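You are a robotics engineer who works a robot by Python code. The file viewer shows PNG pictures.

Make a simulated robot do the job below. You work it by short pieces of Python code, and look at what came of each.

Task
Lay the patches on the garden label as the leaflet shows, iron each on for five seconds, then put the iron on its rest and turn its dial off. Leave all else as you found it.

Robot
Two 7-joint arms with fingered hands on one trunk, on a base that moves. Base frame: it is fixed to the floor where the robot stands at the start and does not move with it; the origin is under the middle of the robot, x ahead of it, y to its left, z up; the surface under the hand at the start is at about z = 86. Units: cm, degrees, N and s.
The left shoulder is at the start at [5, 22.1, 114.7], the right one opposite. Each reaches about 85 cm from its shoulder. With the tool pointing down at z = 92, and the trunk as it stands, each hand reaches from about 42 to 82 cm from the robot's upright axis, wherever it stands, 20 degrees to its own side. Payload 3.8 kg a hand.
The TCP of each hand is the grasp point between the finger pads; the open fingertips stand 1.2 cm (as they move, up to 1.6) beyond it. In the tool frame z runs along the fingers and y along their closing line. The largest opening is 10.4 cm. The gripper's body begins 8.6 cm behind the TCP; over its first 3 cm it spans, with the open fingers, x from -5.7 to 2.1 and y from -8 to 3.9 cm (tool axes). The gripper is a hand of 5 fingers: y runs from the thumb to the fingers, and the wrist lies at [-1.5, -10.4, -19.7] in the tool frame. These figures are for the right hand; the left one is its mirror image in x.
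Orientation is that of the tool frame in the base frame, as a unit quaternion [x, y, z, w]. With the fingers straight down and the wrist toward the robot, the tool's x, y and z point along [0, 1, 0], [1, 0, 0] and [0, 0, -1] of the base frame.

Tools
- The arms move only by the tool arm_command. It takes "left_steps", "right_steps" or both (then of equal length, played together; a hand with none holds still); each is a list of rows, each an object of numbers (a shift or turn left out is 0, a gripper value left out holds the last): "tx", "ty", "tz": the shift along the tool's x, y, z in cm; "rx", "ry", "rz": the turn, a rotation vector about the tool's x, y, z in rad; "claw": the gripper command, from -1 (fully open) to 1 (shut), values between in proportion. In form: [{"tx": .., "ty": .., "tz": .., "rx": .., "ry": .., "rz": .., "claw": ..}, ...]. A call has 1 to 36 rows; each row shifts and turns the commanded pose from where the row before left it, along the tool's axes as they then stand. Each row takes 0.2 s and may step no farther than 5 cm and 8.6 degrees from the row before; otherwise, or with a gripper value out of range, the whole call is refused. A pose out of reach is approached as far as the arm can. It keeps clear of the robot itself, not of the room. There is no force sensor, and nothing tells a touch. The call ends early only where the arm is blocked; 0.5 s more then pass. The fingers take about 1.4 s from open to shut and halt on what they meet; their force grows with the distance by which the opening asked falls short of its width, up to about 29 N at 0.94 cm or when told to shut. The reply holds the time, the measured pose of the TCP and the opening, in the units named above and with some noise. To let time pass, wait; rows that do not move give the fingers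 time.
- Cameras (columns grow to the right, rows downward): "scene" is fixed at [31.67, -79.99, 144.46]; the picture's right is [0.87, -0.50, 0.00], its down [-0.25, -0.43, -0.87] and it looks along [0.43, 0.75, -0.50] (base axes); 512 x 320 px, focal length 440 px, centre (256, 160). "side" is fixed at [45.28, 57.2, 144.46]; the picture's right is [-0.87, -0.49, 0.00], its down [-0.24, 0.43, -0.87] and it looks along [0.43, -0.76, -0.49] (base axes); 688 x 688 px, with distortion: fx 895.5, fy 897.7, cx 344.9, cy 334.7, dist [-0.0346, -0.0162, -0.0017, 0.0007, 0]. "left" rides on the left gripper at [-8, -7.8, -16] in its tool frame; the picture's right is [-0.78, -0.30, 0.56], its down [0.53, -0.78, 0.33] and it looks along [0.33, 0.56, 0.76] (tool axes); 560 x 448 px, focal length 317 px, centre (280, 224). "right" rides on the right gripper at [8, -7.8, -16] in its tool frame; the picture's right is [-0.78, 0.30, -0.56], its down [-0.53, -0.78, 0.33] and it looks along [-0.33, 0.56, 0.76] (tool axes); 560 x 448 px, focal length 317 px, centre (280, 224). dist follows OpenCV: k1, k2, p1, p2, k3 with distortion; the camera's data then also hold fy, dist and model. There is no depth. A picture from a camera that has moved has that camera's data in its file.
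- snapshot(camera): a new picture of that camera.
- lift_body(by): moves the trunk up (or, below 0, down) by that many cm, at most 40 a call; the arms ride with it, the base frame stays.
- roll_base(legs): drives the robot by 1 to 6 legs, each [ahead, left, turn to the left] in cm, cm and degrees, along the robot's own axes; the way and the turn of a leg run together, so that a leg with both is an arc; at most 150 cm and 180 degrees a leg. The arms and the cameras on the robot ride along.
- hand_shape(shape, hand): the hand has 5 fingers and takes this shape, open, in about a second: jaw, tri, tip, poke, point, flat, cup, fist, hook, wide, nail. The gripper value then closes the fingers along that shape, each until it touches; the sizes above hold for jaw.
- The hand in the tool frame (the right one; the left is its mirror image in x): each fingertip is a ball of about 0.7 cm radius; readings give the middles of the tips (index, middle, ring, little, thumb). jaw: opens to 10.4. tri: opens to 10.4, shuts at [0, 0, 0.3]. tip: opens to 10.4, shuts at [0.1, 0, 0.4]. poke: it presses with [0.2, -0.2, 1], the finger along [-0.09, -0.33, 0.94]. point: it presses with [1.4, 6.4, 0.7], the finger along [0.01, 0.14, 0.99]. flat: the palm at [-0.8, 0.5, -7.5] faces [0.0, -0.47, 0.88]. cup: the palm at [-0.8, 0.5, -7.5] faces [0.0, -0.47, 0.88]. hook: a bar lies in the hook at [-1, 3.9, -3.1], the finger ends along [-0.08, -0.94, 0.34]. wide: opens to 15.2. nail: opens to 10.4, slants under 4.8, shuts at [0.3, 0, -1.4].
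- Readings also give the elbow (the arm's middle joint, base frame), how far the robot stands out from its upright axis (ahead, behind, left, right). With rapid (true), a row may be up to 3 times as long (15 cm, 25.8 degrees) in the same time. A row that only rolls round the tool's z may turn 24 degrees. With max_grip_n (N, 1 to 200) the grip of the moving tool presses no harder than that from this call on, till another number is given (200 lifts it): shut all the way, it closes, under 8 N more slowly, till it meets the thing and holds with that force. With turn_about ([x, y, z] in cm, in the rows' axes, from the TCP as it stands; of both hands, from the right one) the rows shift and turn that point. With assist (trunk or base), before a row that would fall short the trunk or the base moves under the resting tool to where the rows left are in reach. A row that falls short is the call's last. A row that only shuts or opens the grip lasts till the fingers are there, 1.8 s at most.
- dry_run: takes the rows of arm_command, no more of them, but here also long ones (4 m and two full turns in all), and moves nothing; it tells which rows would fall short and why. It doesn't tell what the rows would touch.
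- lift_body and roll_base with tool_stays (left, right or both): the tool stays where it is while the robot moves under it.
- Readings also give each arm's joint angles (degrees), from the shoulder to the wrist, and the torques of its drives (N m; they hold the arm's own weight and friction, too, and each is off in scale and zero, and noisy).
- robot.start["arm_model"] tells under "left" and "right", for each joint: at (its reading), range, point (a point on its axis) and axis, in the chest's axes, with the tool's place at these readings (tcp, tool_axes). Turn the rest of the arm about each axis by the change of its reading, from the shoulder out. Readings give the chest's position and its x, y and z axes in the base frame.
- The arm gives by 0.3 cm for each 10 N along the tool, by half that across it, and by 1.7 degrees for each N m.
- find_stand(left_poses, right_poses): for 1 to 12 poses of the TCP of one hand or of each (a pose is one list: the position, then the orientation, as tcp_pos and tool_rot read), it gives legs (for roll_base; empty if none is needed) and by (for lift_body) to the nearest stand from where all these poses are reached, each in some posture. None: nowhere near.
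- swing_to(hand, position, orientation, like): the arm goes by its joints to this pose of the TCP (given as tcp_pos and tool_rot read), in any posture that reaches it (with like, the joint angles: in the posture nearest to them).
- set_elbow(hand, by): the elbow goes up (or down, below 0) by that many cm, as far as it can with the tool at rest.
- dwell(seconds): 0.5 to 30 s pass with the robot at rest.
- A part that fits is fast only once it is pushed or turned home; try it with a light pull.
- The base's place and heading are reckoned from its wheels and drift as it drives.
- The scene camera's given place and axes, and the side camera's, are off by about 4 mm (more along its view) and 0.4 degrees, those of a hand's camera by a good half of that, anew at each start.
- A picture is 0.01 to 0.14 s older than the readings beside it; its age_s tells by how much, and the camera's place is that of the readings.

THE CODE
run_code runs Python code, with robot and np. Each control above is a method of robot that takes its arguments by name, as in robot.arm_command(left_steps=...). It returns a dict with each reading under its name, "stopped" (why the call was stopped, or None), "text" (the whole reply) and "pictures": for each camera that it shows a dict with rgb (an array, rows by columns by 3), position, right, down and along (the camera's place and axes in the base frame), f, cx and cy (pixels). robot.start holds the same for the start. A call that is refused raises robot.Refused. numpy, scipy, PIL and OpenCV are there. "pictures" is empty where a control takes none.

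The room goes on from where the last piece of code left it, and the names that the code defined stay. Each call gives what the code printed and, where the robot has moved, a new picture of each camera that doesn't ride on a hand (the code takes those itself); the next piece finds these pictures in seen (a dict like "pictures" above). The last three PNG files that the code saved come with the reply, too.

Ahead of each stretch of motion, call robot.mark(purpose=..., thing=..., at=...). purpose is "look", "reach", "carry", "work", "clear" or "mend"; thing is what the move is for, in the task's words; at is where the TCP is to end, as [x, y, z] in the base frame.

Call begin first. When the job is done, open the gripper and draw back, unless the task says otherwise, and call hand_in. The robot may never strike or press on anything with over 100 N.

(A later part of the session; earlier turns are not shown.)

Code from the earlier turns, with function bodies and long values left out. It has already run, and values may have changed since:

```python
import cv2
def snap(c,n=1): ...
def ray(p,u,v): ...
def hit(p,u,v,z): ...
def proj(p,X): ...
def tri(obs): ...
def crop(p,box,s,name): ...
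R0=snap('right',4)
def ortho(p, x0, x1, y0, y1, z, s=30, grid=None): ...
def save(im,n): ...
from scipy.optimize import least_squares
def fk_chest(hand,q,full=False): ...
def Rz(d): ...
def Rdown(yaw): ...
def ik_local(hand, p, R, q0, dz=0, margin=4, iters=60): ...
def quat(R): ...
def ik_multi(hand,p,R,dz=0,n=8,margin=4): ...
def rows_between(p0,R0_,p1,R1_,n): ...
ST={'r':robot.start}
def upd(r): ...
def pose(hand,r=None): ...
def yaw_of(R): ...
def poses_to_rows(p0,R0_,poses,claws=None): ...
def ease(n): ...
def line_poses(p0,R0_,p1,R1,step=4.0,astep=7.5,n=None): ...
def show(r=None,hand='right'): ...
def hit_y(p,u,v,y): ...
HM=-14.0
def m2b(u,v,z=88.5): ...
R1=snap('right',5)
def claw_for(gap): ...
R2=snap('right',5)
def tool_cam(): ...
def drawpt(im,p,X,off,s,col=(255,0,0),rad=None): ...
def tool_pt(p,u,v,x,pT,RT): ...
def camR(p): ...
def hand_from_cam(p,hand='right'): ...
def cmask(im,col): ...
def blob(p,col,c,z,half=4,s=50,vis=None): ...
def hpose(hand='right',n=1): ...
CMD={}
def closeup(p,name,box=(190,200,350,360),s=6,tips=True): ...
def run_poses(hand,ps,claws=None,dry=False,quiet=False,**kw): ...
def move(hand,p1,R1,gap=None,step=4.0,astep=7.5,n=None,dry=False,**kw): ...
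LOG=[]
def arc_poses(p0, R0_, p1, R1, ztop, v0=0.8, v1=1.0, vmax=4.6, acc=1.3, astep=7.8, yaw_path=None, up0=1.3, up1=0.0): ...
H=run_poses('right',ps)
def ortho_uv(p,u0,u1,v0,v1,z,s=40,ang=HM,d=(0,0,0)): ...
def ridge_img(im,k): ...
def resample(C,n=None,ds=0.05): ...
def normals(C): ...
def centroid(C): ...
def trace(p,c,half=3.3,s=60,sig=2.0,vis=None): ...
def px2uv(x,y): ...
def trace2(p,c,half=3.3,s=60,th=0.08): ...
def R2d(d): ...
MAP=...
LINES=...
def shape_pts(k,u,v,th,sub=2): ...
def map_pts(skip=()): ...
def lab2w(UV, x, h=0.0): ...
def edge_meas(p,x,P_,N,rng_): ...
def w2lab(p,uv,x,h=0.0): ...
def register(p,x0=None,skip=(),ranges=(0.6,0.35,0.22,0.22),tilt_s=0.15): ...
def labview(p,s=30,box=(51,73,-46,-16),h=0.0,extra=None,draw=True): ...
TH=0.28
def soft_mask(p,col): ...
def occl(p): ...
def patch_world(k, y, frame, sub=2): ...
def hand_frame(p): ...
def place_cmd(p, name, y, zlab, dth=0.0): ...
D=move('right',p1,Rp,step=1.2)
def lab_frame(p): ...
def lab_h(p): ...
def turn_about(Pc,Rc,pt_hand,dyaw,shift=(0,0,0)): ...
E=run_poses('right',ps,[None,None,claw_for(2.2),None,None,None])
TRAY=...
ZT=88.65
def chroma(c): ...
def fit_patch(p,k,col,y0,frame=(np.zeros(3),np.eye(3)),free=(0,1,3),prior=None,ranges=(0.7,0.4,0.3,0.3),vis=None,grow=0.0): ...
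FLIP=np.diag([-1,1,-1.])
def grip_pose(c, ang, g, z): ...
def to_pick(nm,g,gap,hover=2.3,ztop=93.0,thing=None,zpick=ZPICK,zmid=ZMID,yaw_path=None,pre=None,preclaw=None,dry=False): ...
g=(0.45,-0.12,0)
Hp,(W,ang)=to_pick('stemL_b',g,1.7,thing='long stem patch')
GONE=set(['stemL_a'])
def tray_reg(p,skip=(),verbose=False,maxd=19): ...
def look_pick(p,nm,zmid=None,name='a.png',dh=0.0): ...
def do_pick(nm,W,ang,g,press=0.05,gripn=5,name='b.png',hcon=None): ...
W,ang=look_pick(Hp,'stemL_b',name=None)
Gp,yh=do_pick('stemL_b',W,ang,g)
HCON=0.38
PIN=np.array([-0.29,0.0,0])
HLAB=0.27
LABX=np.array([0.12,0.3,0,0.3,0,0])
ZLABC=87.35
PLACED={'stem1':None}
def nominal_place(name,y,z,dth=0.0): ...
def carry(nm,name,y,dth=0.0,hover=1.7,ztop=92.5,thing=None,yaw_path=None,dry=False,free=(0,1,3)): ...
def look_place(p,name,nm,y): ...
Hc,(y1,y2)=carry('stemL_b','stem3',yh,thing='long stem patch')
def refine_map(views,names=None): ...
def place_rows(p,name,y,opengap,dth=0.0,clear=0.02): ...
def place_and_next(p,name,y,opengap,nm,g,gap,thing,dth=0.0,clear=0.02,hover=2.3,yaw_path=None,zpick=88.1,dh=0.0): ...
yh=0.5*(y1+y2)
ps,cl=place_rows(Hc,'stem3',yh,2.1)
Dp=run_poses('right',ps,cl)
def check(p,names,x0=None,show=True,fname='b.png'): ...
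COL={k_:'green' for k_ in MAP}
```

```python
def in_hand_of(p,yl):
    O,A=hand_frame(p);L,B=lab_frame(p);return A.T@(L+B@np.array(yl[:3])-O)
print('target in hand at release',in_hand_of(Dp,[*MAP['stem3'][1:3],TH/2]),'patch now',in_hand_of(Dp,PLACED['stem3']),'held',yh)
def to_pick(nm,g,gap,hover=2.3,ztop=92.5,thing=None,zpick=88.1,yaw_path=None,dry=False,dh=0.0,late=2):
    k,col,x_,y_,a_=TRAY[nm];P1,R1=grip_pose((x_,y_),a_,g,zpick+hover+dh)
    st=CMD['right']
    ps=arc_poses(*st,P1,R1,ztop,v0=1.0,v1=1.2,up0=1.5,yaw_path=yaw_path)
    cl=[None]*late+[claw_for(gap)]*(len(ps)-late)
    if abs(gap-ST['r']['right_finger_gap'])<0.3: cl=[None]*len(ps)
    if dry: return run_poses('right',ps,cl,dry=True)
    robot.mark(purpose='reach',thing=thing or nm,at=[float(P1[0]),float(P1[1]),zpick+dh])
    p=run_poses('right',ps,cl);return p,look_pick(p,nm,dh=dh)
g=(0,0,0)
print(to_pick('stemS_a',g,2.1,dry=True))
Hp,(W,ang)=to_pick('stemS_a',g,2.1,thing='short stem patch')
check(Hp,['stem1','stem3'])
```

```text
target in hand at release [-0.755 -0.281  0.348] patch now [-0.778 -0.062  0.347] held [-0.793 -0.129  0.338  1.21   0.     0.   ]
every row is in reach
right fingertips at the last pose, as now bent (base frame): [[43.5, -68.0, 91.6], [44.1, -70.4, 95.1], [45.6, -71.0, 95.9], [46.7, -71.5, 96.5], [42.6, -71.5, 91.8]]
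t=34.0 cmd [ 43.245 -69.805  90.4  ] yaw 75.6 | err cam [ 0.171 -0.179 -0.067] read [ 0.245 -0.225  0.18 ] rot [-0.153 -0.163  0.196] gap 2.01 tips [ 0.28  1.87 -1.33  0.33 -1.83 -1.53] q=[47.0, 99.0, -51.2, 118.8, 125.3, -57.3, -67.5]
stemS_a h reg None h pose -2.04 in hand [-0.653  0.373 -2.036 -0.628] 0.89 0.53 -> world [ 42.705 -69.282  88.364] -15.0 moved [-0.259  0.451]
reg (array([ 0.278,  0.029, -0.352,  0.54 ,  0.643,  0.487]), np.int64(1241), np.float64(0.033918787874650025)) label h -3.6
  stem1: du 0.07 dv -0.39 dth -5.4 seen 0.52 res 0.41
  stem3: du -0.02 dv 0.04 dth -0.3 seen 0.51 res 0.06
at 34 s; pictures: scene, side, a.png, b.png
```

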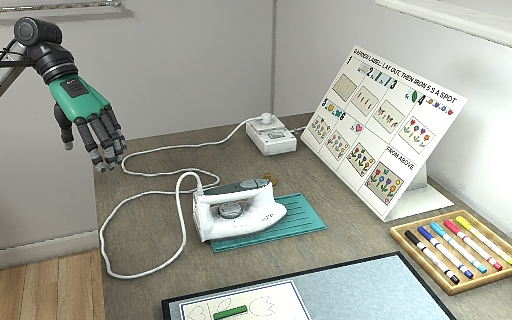

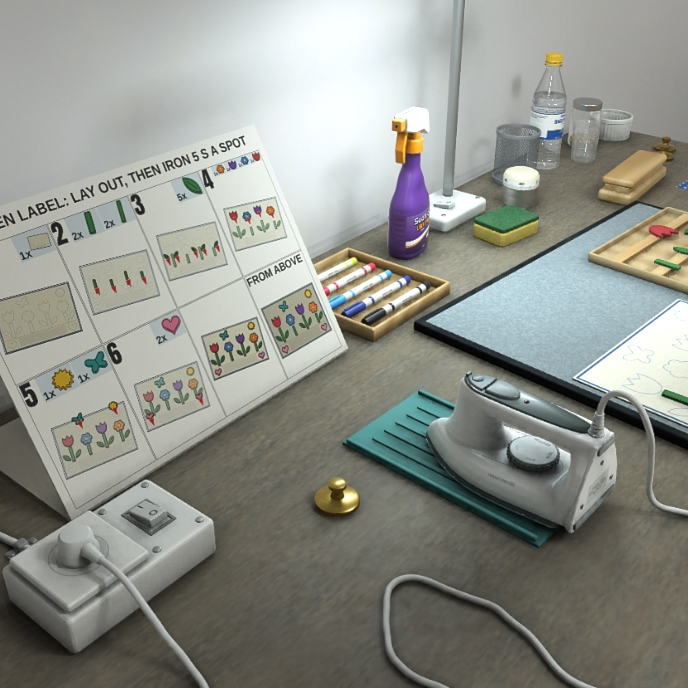

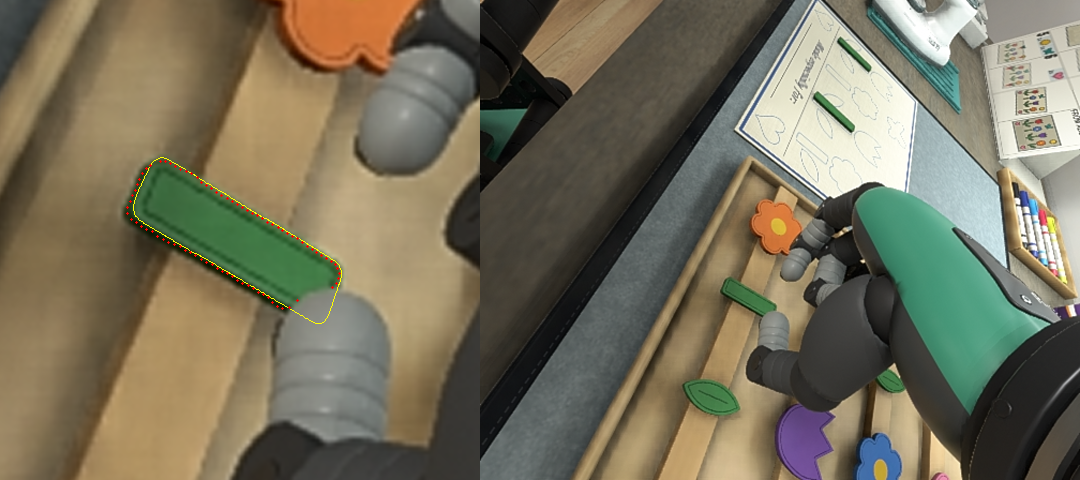

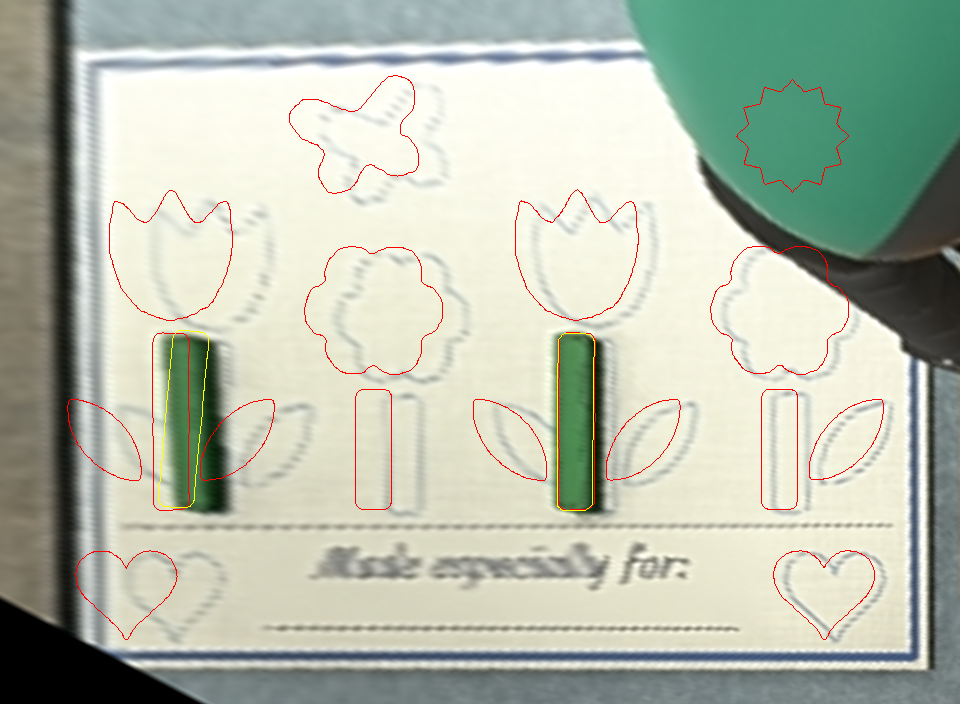

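```python
check(Dp,['stem1','stem3'],show=False)
OFFS=np.array([0.05,0.11,-0.11])
def act(p): return 0.5*(p['hand'][0]+p['read'][0])
def lab_in_cmd(p):
    O,A=hand_frame(p);Pc,Rc=p['cmd'];c=np.array([60,-31.]);X=lab2w([c],p['lab'])[0]
    return Pc+(X-O)
for nm,p in [('H',H),('D',D),('E',E),('Hc',Hc),('Dp',Dp)]: print(nm,lab_in_cmd(p),'err',act(p)-p['cmd'][0])
def look_pick(p,nm,name='a.png',dh=0.0,settled=0.0):
    k,col,x_,y_,a_=TRAY[nm];Pc,Rc=p['cmd'];Ac=Rc@FLIP;t=Ac.T@(np.array([x_,y_,ZT])-act(p));vis=[]
    tr=tray_reg(p,skip=[nm]);hz=88.42-act(p)[2]
    h=hz if tr is None else (0.7*tr[2]+0.3*hz if tr[1]>=5 else 0.4*tr[2]+0.6*hz)
    y,fr,res=fit_patch(p,k,col,[t[0],t[1],h+dh,a_-(yaw_of(Rc)-90),0,0],hand_frame(p),vis=vis)
    W=settled*Pc+(1-settled)*(act(p)-OFFS)+Ac@y[:3];ang=y[3]+yaw_of(Rc)-90;print(nm,'h reg',None if tr is None else (round(tr[2],2),tr[1]),'h pose',round(hz,2),'in hand',y[:4],fr,res,'-> world',W,round(ang,1),'moved',W[:2]-[x_,y_])
    if name: save(np.hstack([vis[0],cv2.resize(p['rgb'],(600,480),interpolation=cv2.INTER_CUBIC)]),name)
    return W,ang
W,ang=look_pick(Hp,'stemS_a',name=None)
Gp,yh=do_pick('stemS_a',W,ang,g)
```

```text
reg (array([ 0.336,  0.257, -0.199,  0.247, -0.178, -0.044]), np.int64(1279), np.float64(0.004854669868700213)) label h 0.21
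  stem1: du 0.04 dv 0.15 dth 3.5 seen 0.48 res 0.06
  stem3: du -0.02 dv 0.22 dth -0.5 seen 0.53 res 0.11
H [ 50.831 -44.459  87.332] err [ 0.275  0.051 -0.003]
D [ 50.991 -44.288  86.925] err [0.05  0.05  0.226]
E [ 50.942 -44.437  87.389] err [ 0.055  0.12  -0.084]
Hc [ 51.023 -44.397  87.323] err [ 0.074 -0.045 -0.085]
Dp [ 51.028 -44.561  87.356] err [ 0.056  0.125 -0.131]
stemS_a h reg None h pose -2.04 in hand [-0.653  0.373 -2.036 -0.629] 0.89 0.53 -> world [ 42.863 -69.593  88.53 ] -15.0 moved [-0.101  0.14 ]
t=36.4 cmd [ 43.143 -69.669  88.1  ] yaw 75.0 | err cam [0.12  0.004 0.003] read [ 0.147 -0.111  0.08 ] rot [-0.198 -0.186  0.307] gap 0.61 tips [ 0.34  0.83 -1.46  0.22 -1.24 -1.45] q=[45.0, 97.7, -53.1, 118.7, 123.4, -53.9, -68.0]
torques [7.31, 8.03, 7.01, 0.4, 0.43, 0.18, -0.04]
held [-0.489 -0.029  0.38  -0.668] 0.82 0.35 h None
at 36 s; pictures: scene, side, b.png
```

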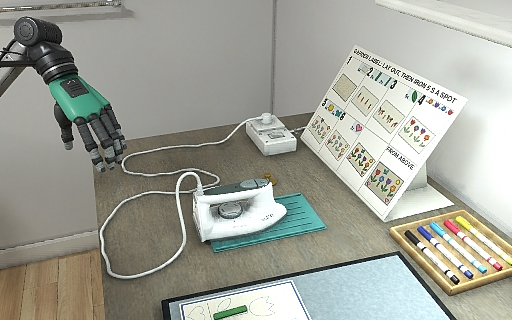

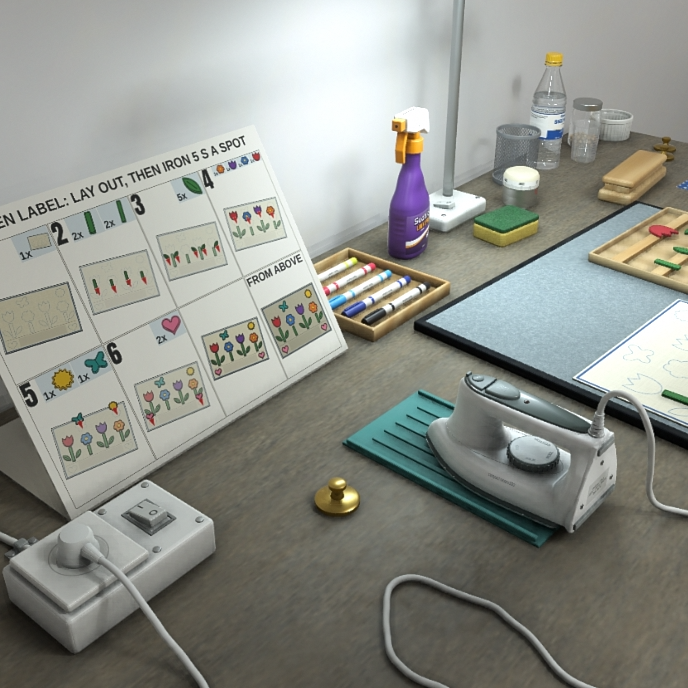

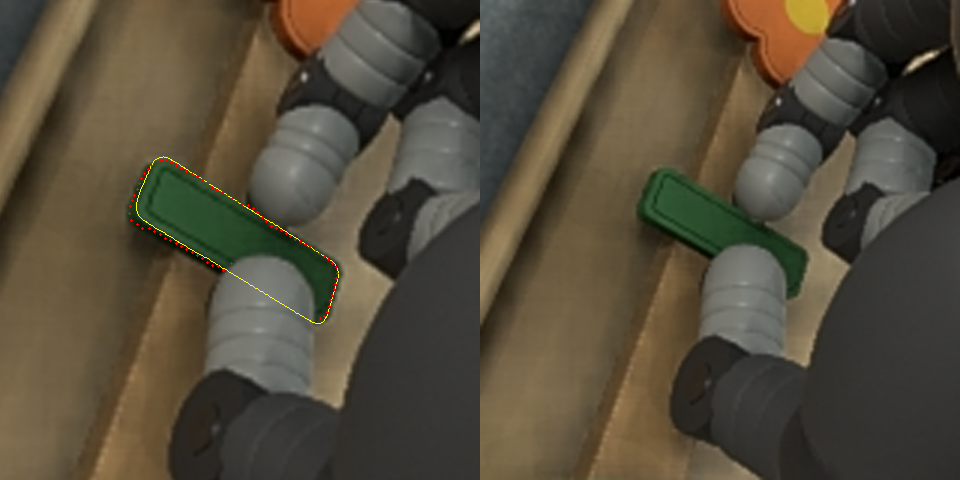

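```python
LABX=np.array([0.28,0.16,0,0.3,0,0]);print(lab2w([[60,-31]],LABX))
def carry(nm,name,y,dth=0.0,hover=0.8,ztop=92.0,thing=None,yaw_path=None,dry=False):
    P1,R1=nominal_place(name,y,ZLABC-HLAB+hover,dth)
    ps=arc_poses(*CMD['right'],P1,R1,ztop,v1=0.5,up1=1.0,yaw_path=yaw_path)
    if dry: return run_poses('right',ps,dry=True)
    robot.mark(purpose='carry',thing=thing or name,at=[float(P1[0]),float(P1[1]),ZLABC-HLAB])
    p=run_poses('right',ps);GONE.add(nm)
    return p,look_place(p,name,nm,y)
def place_rows(p,name,y,opengap,dth=0.0,clear=0.02,bias=(0,-0.05)):
    hl=min(y[2]-TH/2,HLAB)-clear;y=np.array(y);y[:2]-=bias
    P1,R1,T,dy=place_cmd(p,name,y,hl,dth);P0=p['cmd'][0]
    P1=P1+0.3*(act(p)-p['cmd'][0]-OFFS)
    print('place',name,P1,'dyaw',round(dy,1),'shift',P1-P0)
    mid=P1+[0,0,(P0[2]-P1[2])*0.4]
    PLACED[name]=None
    return [(mid,R1),(P1,R1),(P1,R1),(P1,R1)],[None,None,None,claw_for(opengap)]
Hc,(y1,y2)=carry('stemS_a','stem2',yh,thing='short stem patch')
```

```text
[[ 51.026 -44.517  87.35 ]]
t=39.4 cmd [ 51.295 -41.11   87.88 ] yaw 76.5 | err cam [ 0.157 -0.058 -0.143] read [-0.025  0.04   0.01 ] rot [0.106 0.08  0.224] gap 0.38 tips [ 0.39  0.82 -1.23  0.22 -1.24 -1.45] q=[59.0, 40.2, -57.7, 109.7, 76.1, -68.1, -19.4]
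reg (array([ 0.389,  0.217, -0.179,  0.53 , -0.246, -0.051]), np.int64(820), np.float64(0.004417022300662433)) label h -0.58
flat fit [-0.47  -0.202  0.38   5.18 ] 0.53 0.42
tilt fit [ -0.47   -0.085   0.139   0.532  -3.945 -10.698] 0.56 0.16
at 39 s; pictures: scene, side, a.png
```

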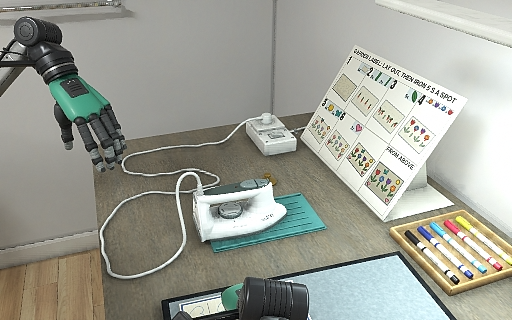

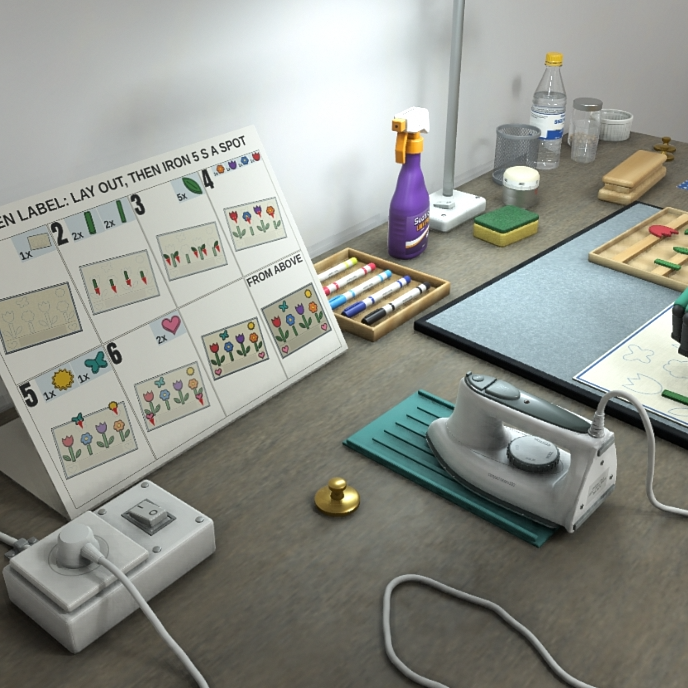

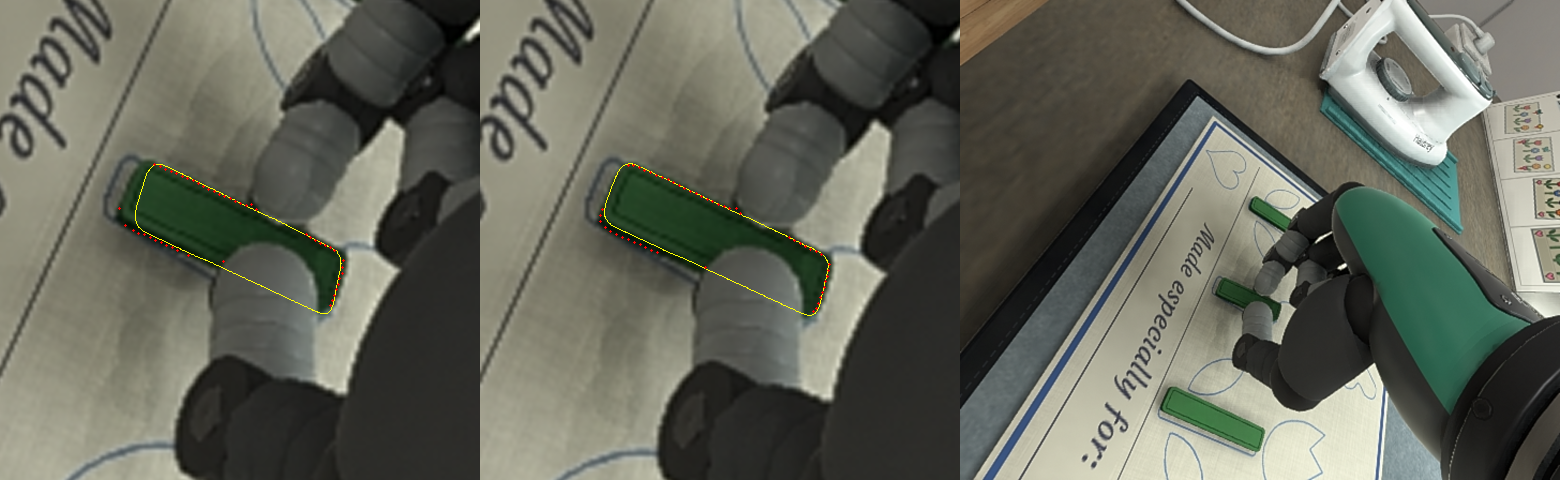

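```python
yh=y2.copy();yh[4:]=0
ps,cl=place_rows(Hc,'stem2',yh,2.1,clear=-0.03)
Dp=run_poses('right',ps,cl)
check(Dp,['stem1','stem2','stem3']);print(lab_in_cmd(Dp))
print('target in hand at release',in_hand_of(Dp,[*MAP['stem2'][1:3],TH/2]),'patch now',in_hand_of(Dp,PLACED['stem2']),'held',yh)
```

```text
place stem2 [ 51.229 -41.066  87.28 ] dyaw -1.2 shift [-0.066  0.044 -0.6  ]
t=41.5 cmd [ 51.229 -41.066  87.28 ] yaw 75.3 | err cam [ 0.036 -0.037  0.039] read [ 0.071 -0.104 -0.1  ] rot [0.108 0.069 0.205] gap 2.03 tips [ 0.26  1.86 -1.33  0.17 -1.93 -1.58] q=[58.2, 40.6, -58.0, 110.3, 74.7, -67.2, -18.1]
reg (array([ 0.273,  0.294, -0.009,  0.333, -0.236, -0.063]), np.int64(757), np.float64(0.004473736677610104)) label h 0.01
  stem1: du 0.04 dv 0.13 dth 3.4 seen 0.33 res 0.17
  stem2: du -0.02 dv -0.16 dth 0.6 seen 0.83 res 0.09
  stem3: du -0.02 dv 0.21 dth -0.7 seen 0.63 res 0.37
[ 51.016 -44.35   87.3  ]
target in hand at release [-0.467  0.095  0.144] patch now [-0.481 -0.069  0.145] held [-0.47  -0.085  0.139  0.532  0.     0.   ]
at 41 s; pictures: scene, side, b.png
```

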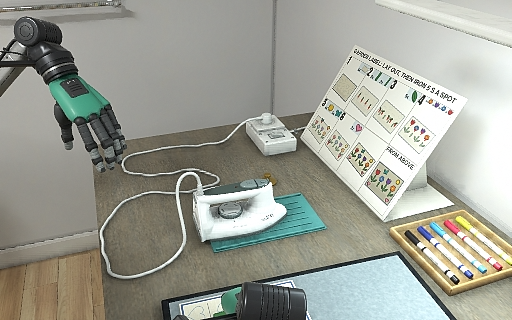

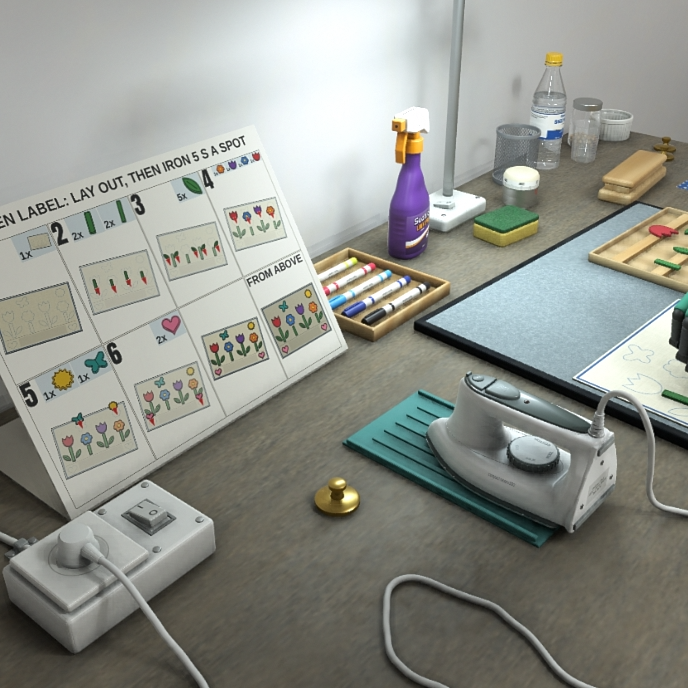

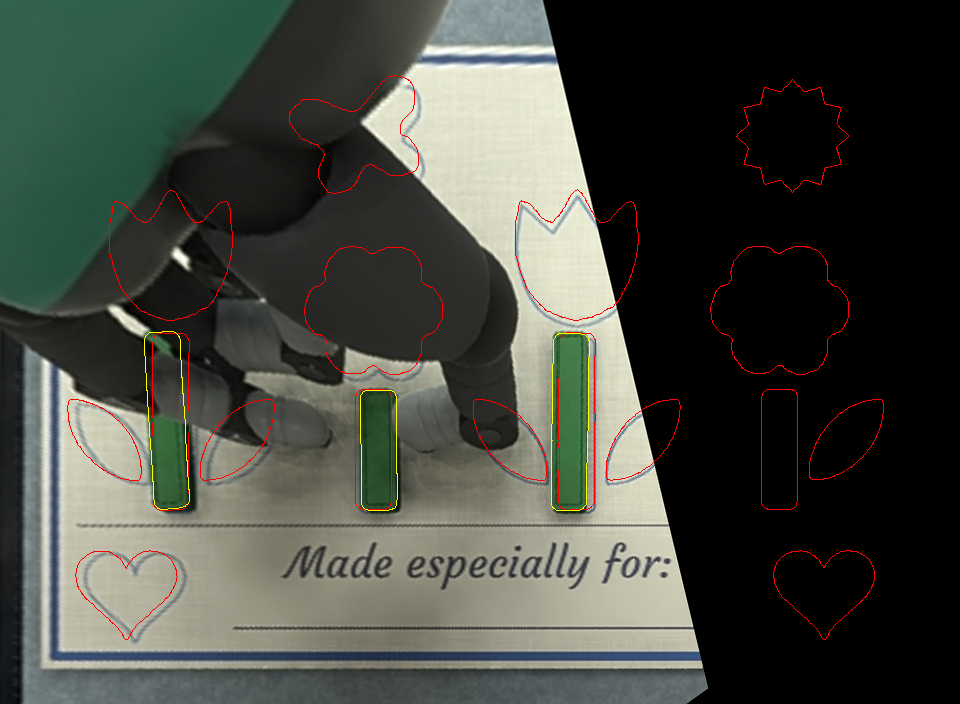

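```python
LABX=np.array([0.26,0.22,0,0.3,0,0])
def place_rows(p,name,y,opengap,dth=0.0,clear=0.0):
    hl=min(y[2]-TH/2,HLAB)-clear;y=np.array(y)
    P1,R1,T,dy=place_cmd(p,name,y,hl,dth);P0=p['cmd'][0]
    print('place',name,P1,'dyaw',round(dy,1),'shift',P1-P0)
    mid=P1+[0,0,(P0[2]-P1[2])*0.4]
    PLACED[name]=None
    return [(mid,R1),(P1,R1),(P1,R1),(P1,R1)],[None,None,None,claw_for(opengap)]
def to_pick(nm,g,gap,hover=1.5,ztop=92.0,thing=None,zpick=88.05,yaw_path=None,dry=False,dh=0.0,late=2):
    k,col,x_,y_,a_=TRAY[nm];P1,R1=grip_pose((x_,y_),a_,g,zpick+hover+dh)
    st=CMD['right']
    ps=arc_poses(*st,P1,R1,ztop,v0=1.0,v1=0.5,up0=1.5,up1=0.8,yaw_path=yaw_path)
    cl=[None]*late+[claw_for(gap)]*(len(ps)-late)
    if abs(gap-ST['r']['right_finger_gap'])<0.3: cl=[None]*len(ps)
    if dry: return run_poses('right',ps,cl,dry=True)
    robot.mark(purpose='reach',thing=thing or nm,at=[float(P1[0]),float(P1[1]),zpick+dh])
    p=run_poses('right',ps,cl);return p,look_pick(p,nm,dh=dh,settled=0.7)
def do_pick(nm,W,ang,g,press=0.14,gripn=5,name='b.png',hcon=None):
    hcon=HCON if hcon is None else hcon
    P1,R1=grip_pose(W,ang,g,W[2]-hcon-press);P0,R0_=CMD['right']
    mid=P1+[0,0,(P0[2]-P1[2])*0.5]
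    ps=[(mid,R1),(P1+[0,0,0.1],R1),(P1,R1),(P1,R1)]
    p=run_poses('right',ps,[None,None,None,1.0],max_grip_n=gripn);print('torques',ST['r']['right_joint torques'],'act z',round(act(p)[2],2))
    k,col=TRAY[nm][:2];vis=[];t=PIN[:2]-R2d(-g[2])@np.array(g[:2])
    tr=tray_reg(p,skip=[nm])
    y,fr,res=fit_patch(p,k,col,[t[0],t[1],hcon+0.04,-g[2],0,0],hand_frame(p),vis=vis)
    print('held',y[:4],fr,res,'h',None if tr is None else round(tr[2],2))
    save(np.hstack([vis[0],closeup(p,None,s=3,tips=False)]),name);return p,y
g=(0,0,0)
t_=to_pick('stemS_b',g,2.1,dry=True);print(t_[:60]);assert t_.startswith('every')
Hp,(W,ang)=to_pick('stemS_b',g,2.1,thing='short stem patch')
assert np.linalg.norm(W[:2]-TRAY['stemS_b'][2:4])<0.6
Gp,yh=do_pick('stemS_b',W,ang,g)
```

```text
every row is in reach
right fingertips at the last pose, as 
t=44.2 cmd [ 63.037 -68.82   89.55 ] yaw 75.4 | err cam [ 0.298 -0.035 -0.393] read [ 0.313 -0.05  -0.22 ] rot [0.159 0.17  0.153] gap 2.03 tips [ 0.26  1.86 -1.33  0.17 -1.93 -1.58] q=[64.3, 50.9, -44.7, 70.3, 98.4, -83.3, -65.6]
stemS_b h reg (np.float64(-0.72), 3) h pose -0.82 in hand [-0.484  0.382 -0.784 -0.432] 0.89 0.39 -> world [ 62.741 -68.374  88.707] -15.0 moved [-0.015  0.373]
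t=46.5 cmd [ 63.021 -68.449  88.187] yaw 75.0 | err cam [ 0.121 -0.019 -0.191] read [ 0.209  0.069 -0.177] rot [ 0.149  0.166 -0.005] gap 0.5 tips [ 0.44  0.84 -1.32  0.24 -1.25 -1.55] q=[62.9, 50.7, -44.9, 70.8, 97.9, -81.6, -65.3]
torques [14.86, 4.33, 6.77, 3.18, 0.61, 0.36, -0.05] act z 88.0
held [-0.372 -0.116  0.42   0.314] 0.81 0.37 h 0.44
at 46 s; pictures: scene, side, a.png, b.png
```

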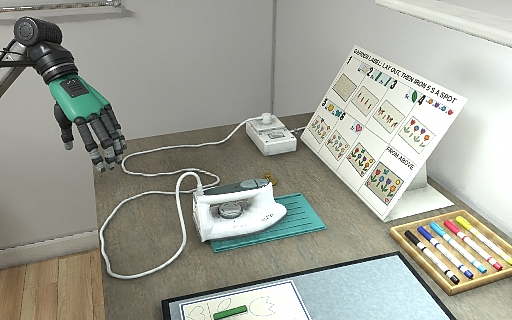

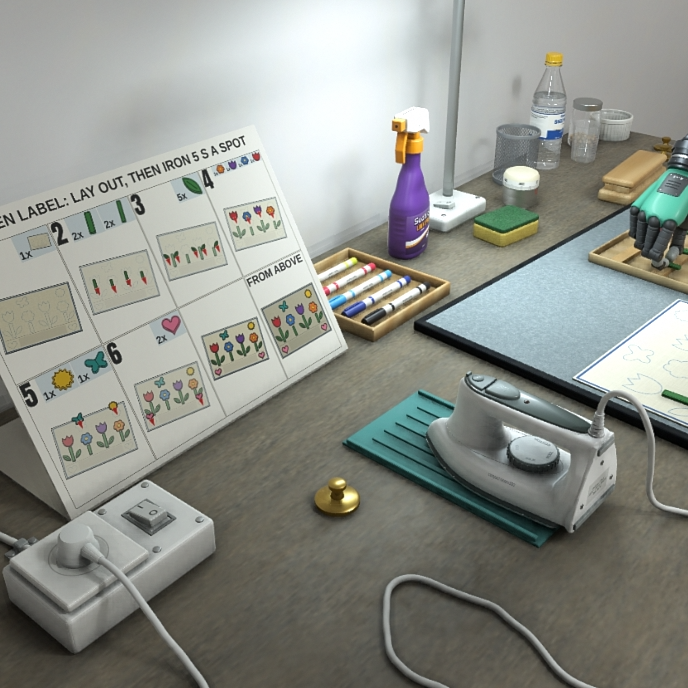

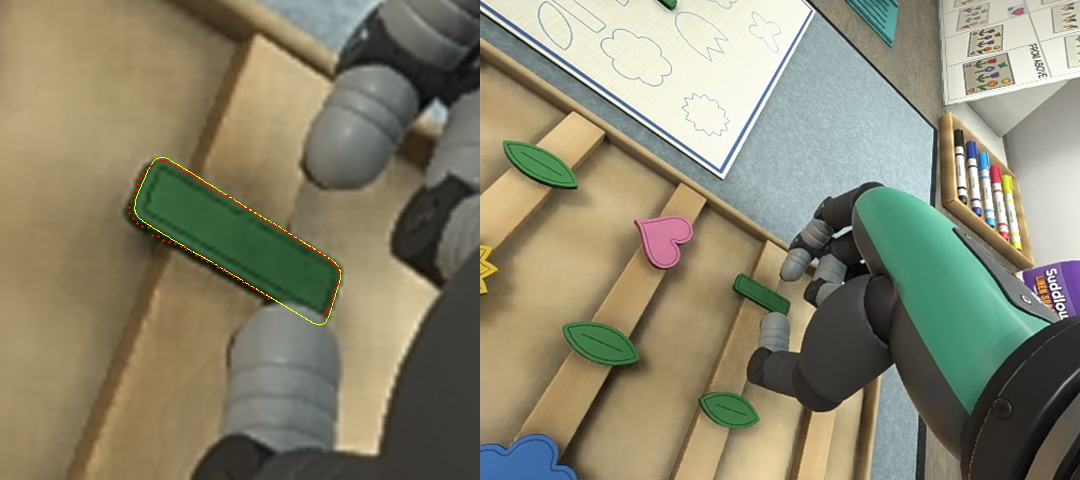

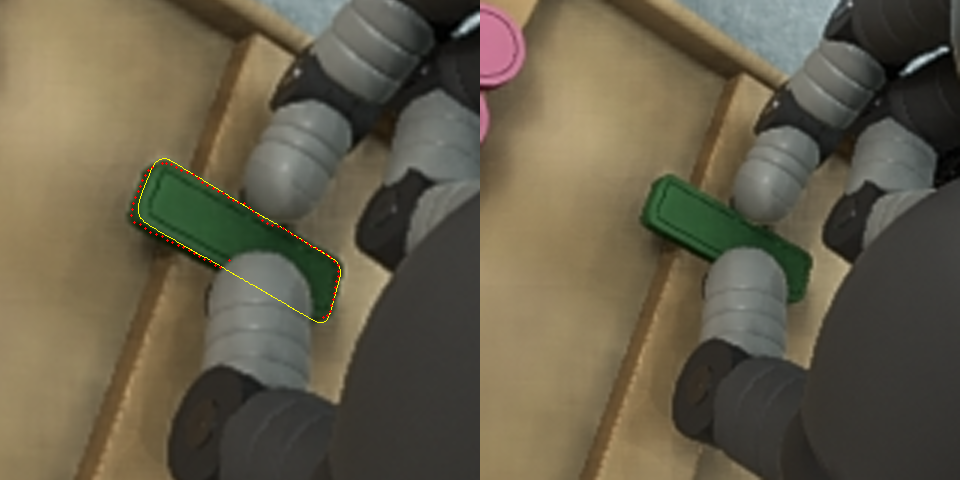

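```python
yh[2]=0.3
Hc,(y1,y2)=carry('stemS_b','stem4',yh,thing='short stem patch')
```

```text
t=49.0 cmd [ 48.2   -53.269  87.88 ] yaw 75.6 | err cam [ 0.167 -0.14  -0.151] read [ 0.07  -0.241 -0.16 ] rot [-0.08  -0.039 -0.052] gap 0.53 tips [ 0.44  0.84 -1.32  0.24 -1.25 -1.55] q=[49.8, 64.7, -48.7, 120.1, 90.1, -63.4, -31.5]
reg (array([ 0.418,  0.24 , -0.133,  0.319, -0.265, -0.035]), np.int64(1285), np.float64(0.007692939498872028)) label h -0.47
flat fit [-0.262 -0.113  0.3    4.639] 0.47 0.19
tilt fit [-0.306 -0.112  0.288  2.958 -0.565 -3.67 ] 0.48 0.08
at 49 s; pictures: scene, side, a.png
```

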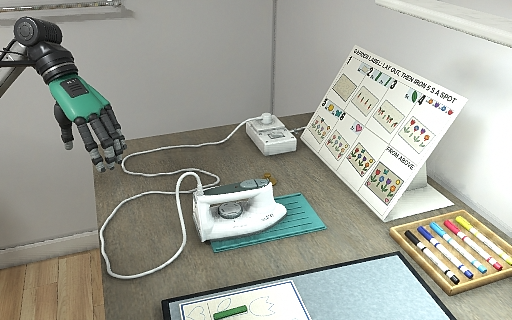

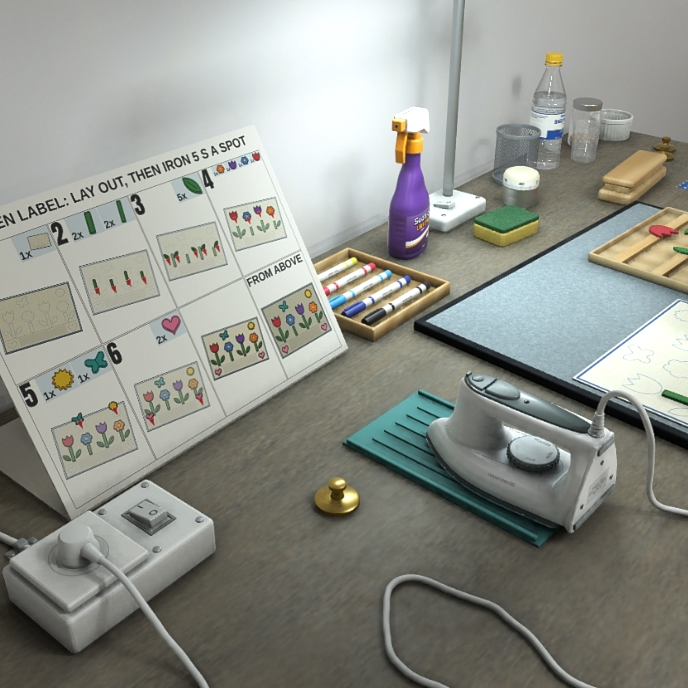

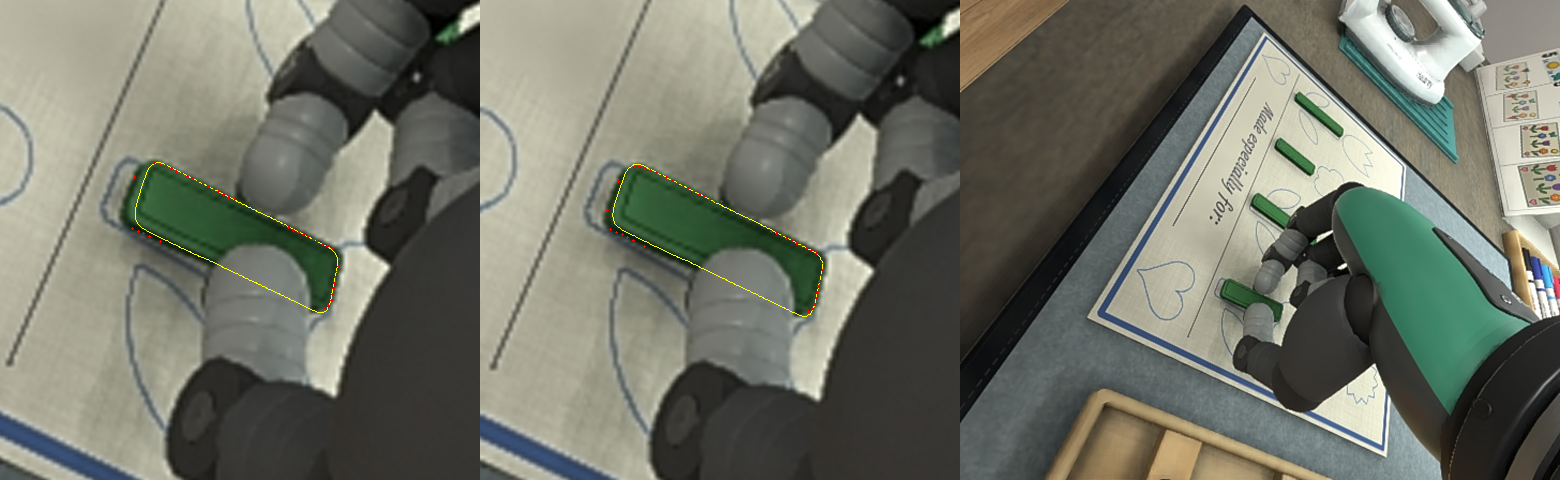

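```python
yh=0.3*y1+0.7*y2;yh[4:]=0
ps,cl=place_rows(Hc,'stem4',yh,2.4)
Dp=run_poses('right',ps,cl)
check(Dp,['stem1','stem2','stem3','stem4']);print(lab_in_cmd(Dp))
# tray depth
save(np.hstack([ortho_uv(R1,72,88,-75,-58,88.5,40),ortho_uv(R2,72,88,-75,-58,88.3,40)]),'a.png')
for z in [87.2,87.5,87.8,88.1]:
    print(z,fit_patch(R1,'leaf','green',[*hit(R1,*proj(R1,[62.43,-85.13,87.7]),z),62,0,0])[0][:4],fit_patch(R2,'leaf','green',[*hit(R2,*proj(R2,[61.9,-84.8,88.5]),z-0.23),62,0,0]))
```

```text
place stem4 [ 48.118 -53.15   87.258] dyaw -3.1 shift [-0.082  0.119 -0.622]
t=50.9 cmd [ 48.118 -53.15   87.258] yaw 72.5 | err cam [-0.038 -0.13  -0.206] read [ 0.042 -0.14  -0.058] rot [0.017 0.051 0.134] gap 2.44 tips [ 0.23  2.01 -1.38  0.19 -1.98 -1.41] q=[48.9, 65.2, -49.0, 121.2, 87.7, -61.5, -27.9]
reg (array([ 0.297,  0.098, -0.279,  0.144, -0.213,  0.048]), np.int64(1198), np.float64(0.007730884563123166)) label h 0.05
  stem1: du 0.05 dv 0.15 dth 3.5 seen 0.44 res 0.05
  stem2: du -0.00 dv -0.13 dth 1.1 seen 0.95 res 0.11
  stem3: du -0.00 dv 0.23 dth -0.3 seen 0.28 res 0.13
  stem4: du -0.04 dv 0.12 dth -0.7 seen 0.61 res 0.09
[ 51.067 -44.446  87.278]
87.2 [ 62.683 -85.388  87.2    61.812] (array([ 63.095, -84.592,  86.97 ,  65.316,   0.   ,   0.   ]), np.float64(0.53), 0.13)
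87.5 [ 62.521 -85.229  87.5    61.919] (array([ 62.768, -84.621,  87.27 ,  65.763,   0.   ,   0.   ]), np.float64(0.51), 0.12)
87.8 [ 62.359 -85.071  87.8    62.055] (array([ 62.435, -84.647,  87.57 ,  66.6  ,   0.   ,   0.   ]), np.float64(0.51), 0.14)
88.1 [ 62.196 -84.912  88.1    62.214] (array([ 62.109, -84.675,  87.87 ,  67.058,   0.   ,   0.   ]), np.float64(0.49), 0.12)
at 51 s; pictures: scene, side, b.png, a.png
```

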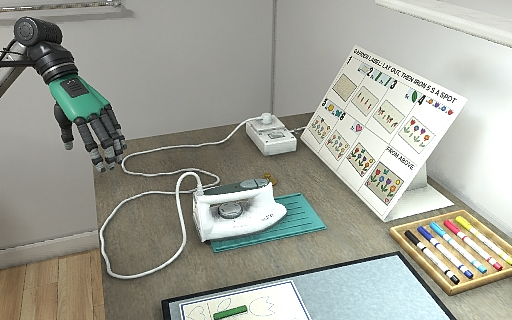

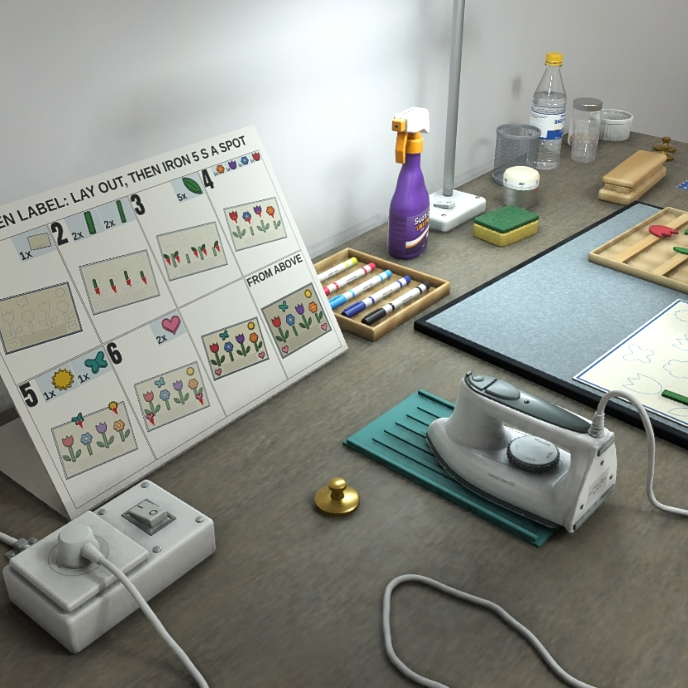

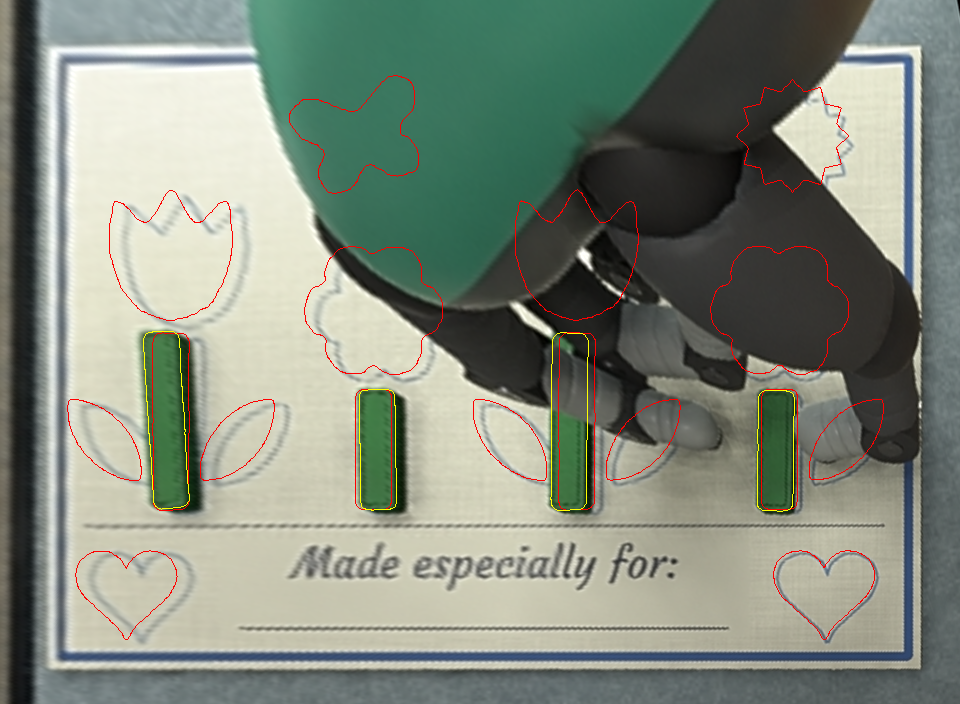

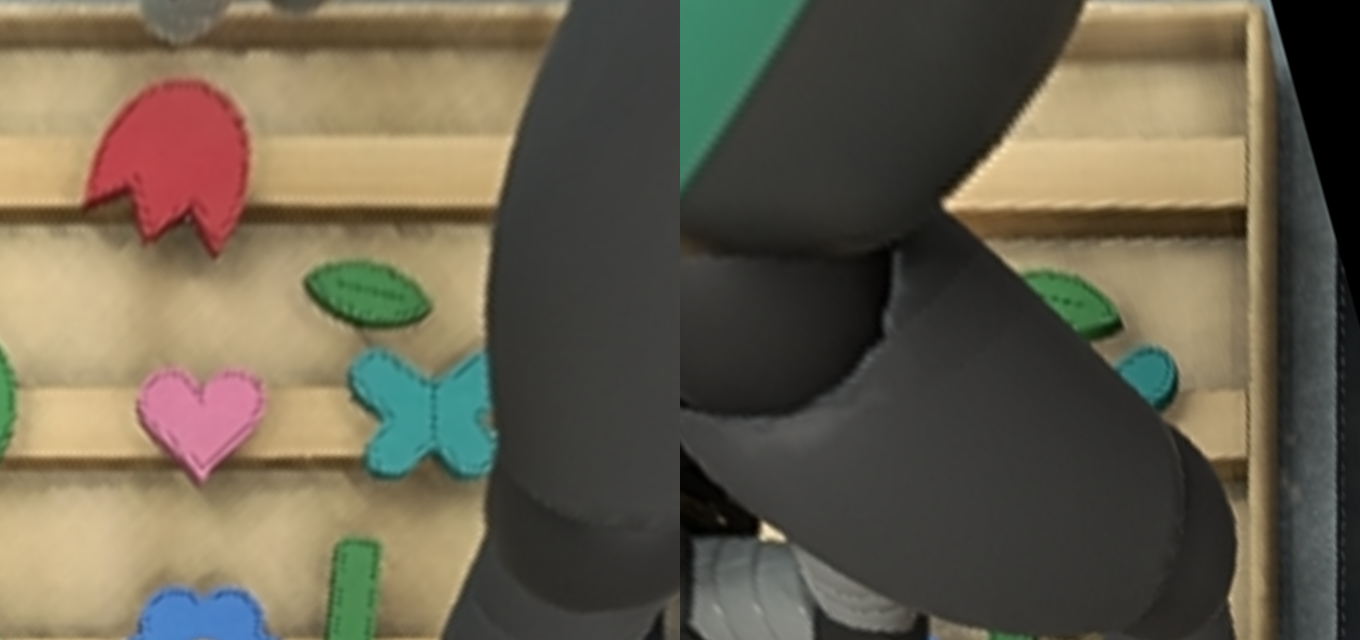

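```python
def to_pick(nm,g,gap,hover=1.5,ztop=92.0,thing=None,zpick=87.95,yaw_path=None,dry=False,dh=0.0,late=2):
    k,col,x_,y_,a_=TRAY[nm];P1,R1=grip_pose((x_-0.08,y_+0.15),a_,g,zpick+hover+dh)
    st=CMD['right']
    ps=arc_poses(*st,P1,R1,ztop,v0=1.0,v1=0.5,up0=1.5,up1=0.8,yaw_path=yaw_path)
    cl=[None]*late+[claw_for(gap)]*(len(ps)-late)
    if abs(gap-ST['r']['right_finger_gap'])<0.3: cl=[None]*len(ps)
    t_=run_poses('right',ps,cl,dry=True)
    if dry: return t_
    assert t_.startswith('every'),t_
    robot.mark(purpose='reach',thing=thing or nm,at=[float(P1[0]),float(P1[1]),zpick+dh])
    p=run_poses('right',ps,cl);return p,look_pick(p,nm,dh=dh,settled=0.5)
def carry(nm,name,y,dth=0.0,hover=0.8,ztop=92.0,thing=None,yaw_path=None,dry=False):
    P1,R1=nominal_place(name,y,ZLABC-0.15+hover,dth)
    ps=arc_poses(*CMD['right'],P1,R1,ztop,v1=0.5,up1=1.0,yaw_path=yaw_path)
    t_=run_poses('right',ps,dry=True)
    if dry: return t_
    assert t_.startswith('every'),t_
    robot.mark(purpose='carry',thing=thing or name,at=[float(P1[0]),float(P1[1]),ZLABC-HLAB])
    p=run_poses('right',ps);GONE.add(nm)
    return p,look_place(p,name,nm,y)
g=(0,0,0)
Hp,(W,ang)=to_pick('leaf_b',g,2.45,thing='leaf patch')
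assert np.linalg.norm(W[:2]-TRAY['leaf_b'][2:4])<0.6
Gp,yh=do_pick('leaf_b',W,ang,g,press=0.2)
```

```text
t=52.8 cmd [ 50.701 -65.612  89.45 ] yaw 76.3 | err cam [-0.02  -0.13  -0.121] read [-0.021 -0.118 -0.1  ] rot [-0.188  0.25   0.058] gap 2.44 tips [ 0.23  2.01 -1.38  0.19 -1.98 -1.41] q=[46.1, 75.3, -40.6, 107.6, 107.9, -68.8, -54.5]
leaf_b h reg None h pose -0.92 in hand [-0.339  0.336 -0.92   0.326] 0.92 0.41 -> world [ 50.416 -65.323  88.53 ] -13.3 moved [-0.084  0.371]
t=55.1 cmd [ 50.698 -65.389  87.95 ] yaw 76.7 | err cam [0.196 0.036 0.033] read [ 0.082 -0.081  0.06 ] rot [-0.17   0.239  0.229] gap 0.98 tips [ 0.32  1.06 -1.43  0.29 -1.39 -1.41] q=[45.1, 74.3, -41.3, 106.9, 106.9, -67.8, -55.6]
torques [9.18, 7.33, 6.95, 1.49, 0.27, 0.2, -0.12] act z 88.0
held [-0.392  0.067  0.42   2.194] 0.79 0.3 h None
at 55 s; pictures: scene, side, a.png, b.png
```

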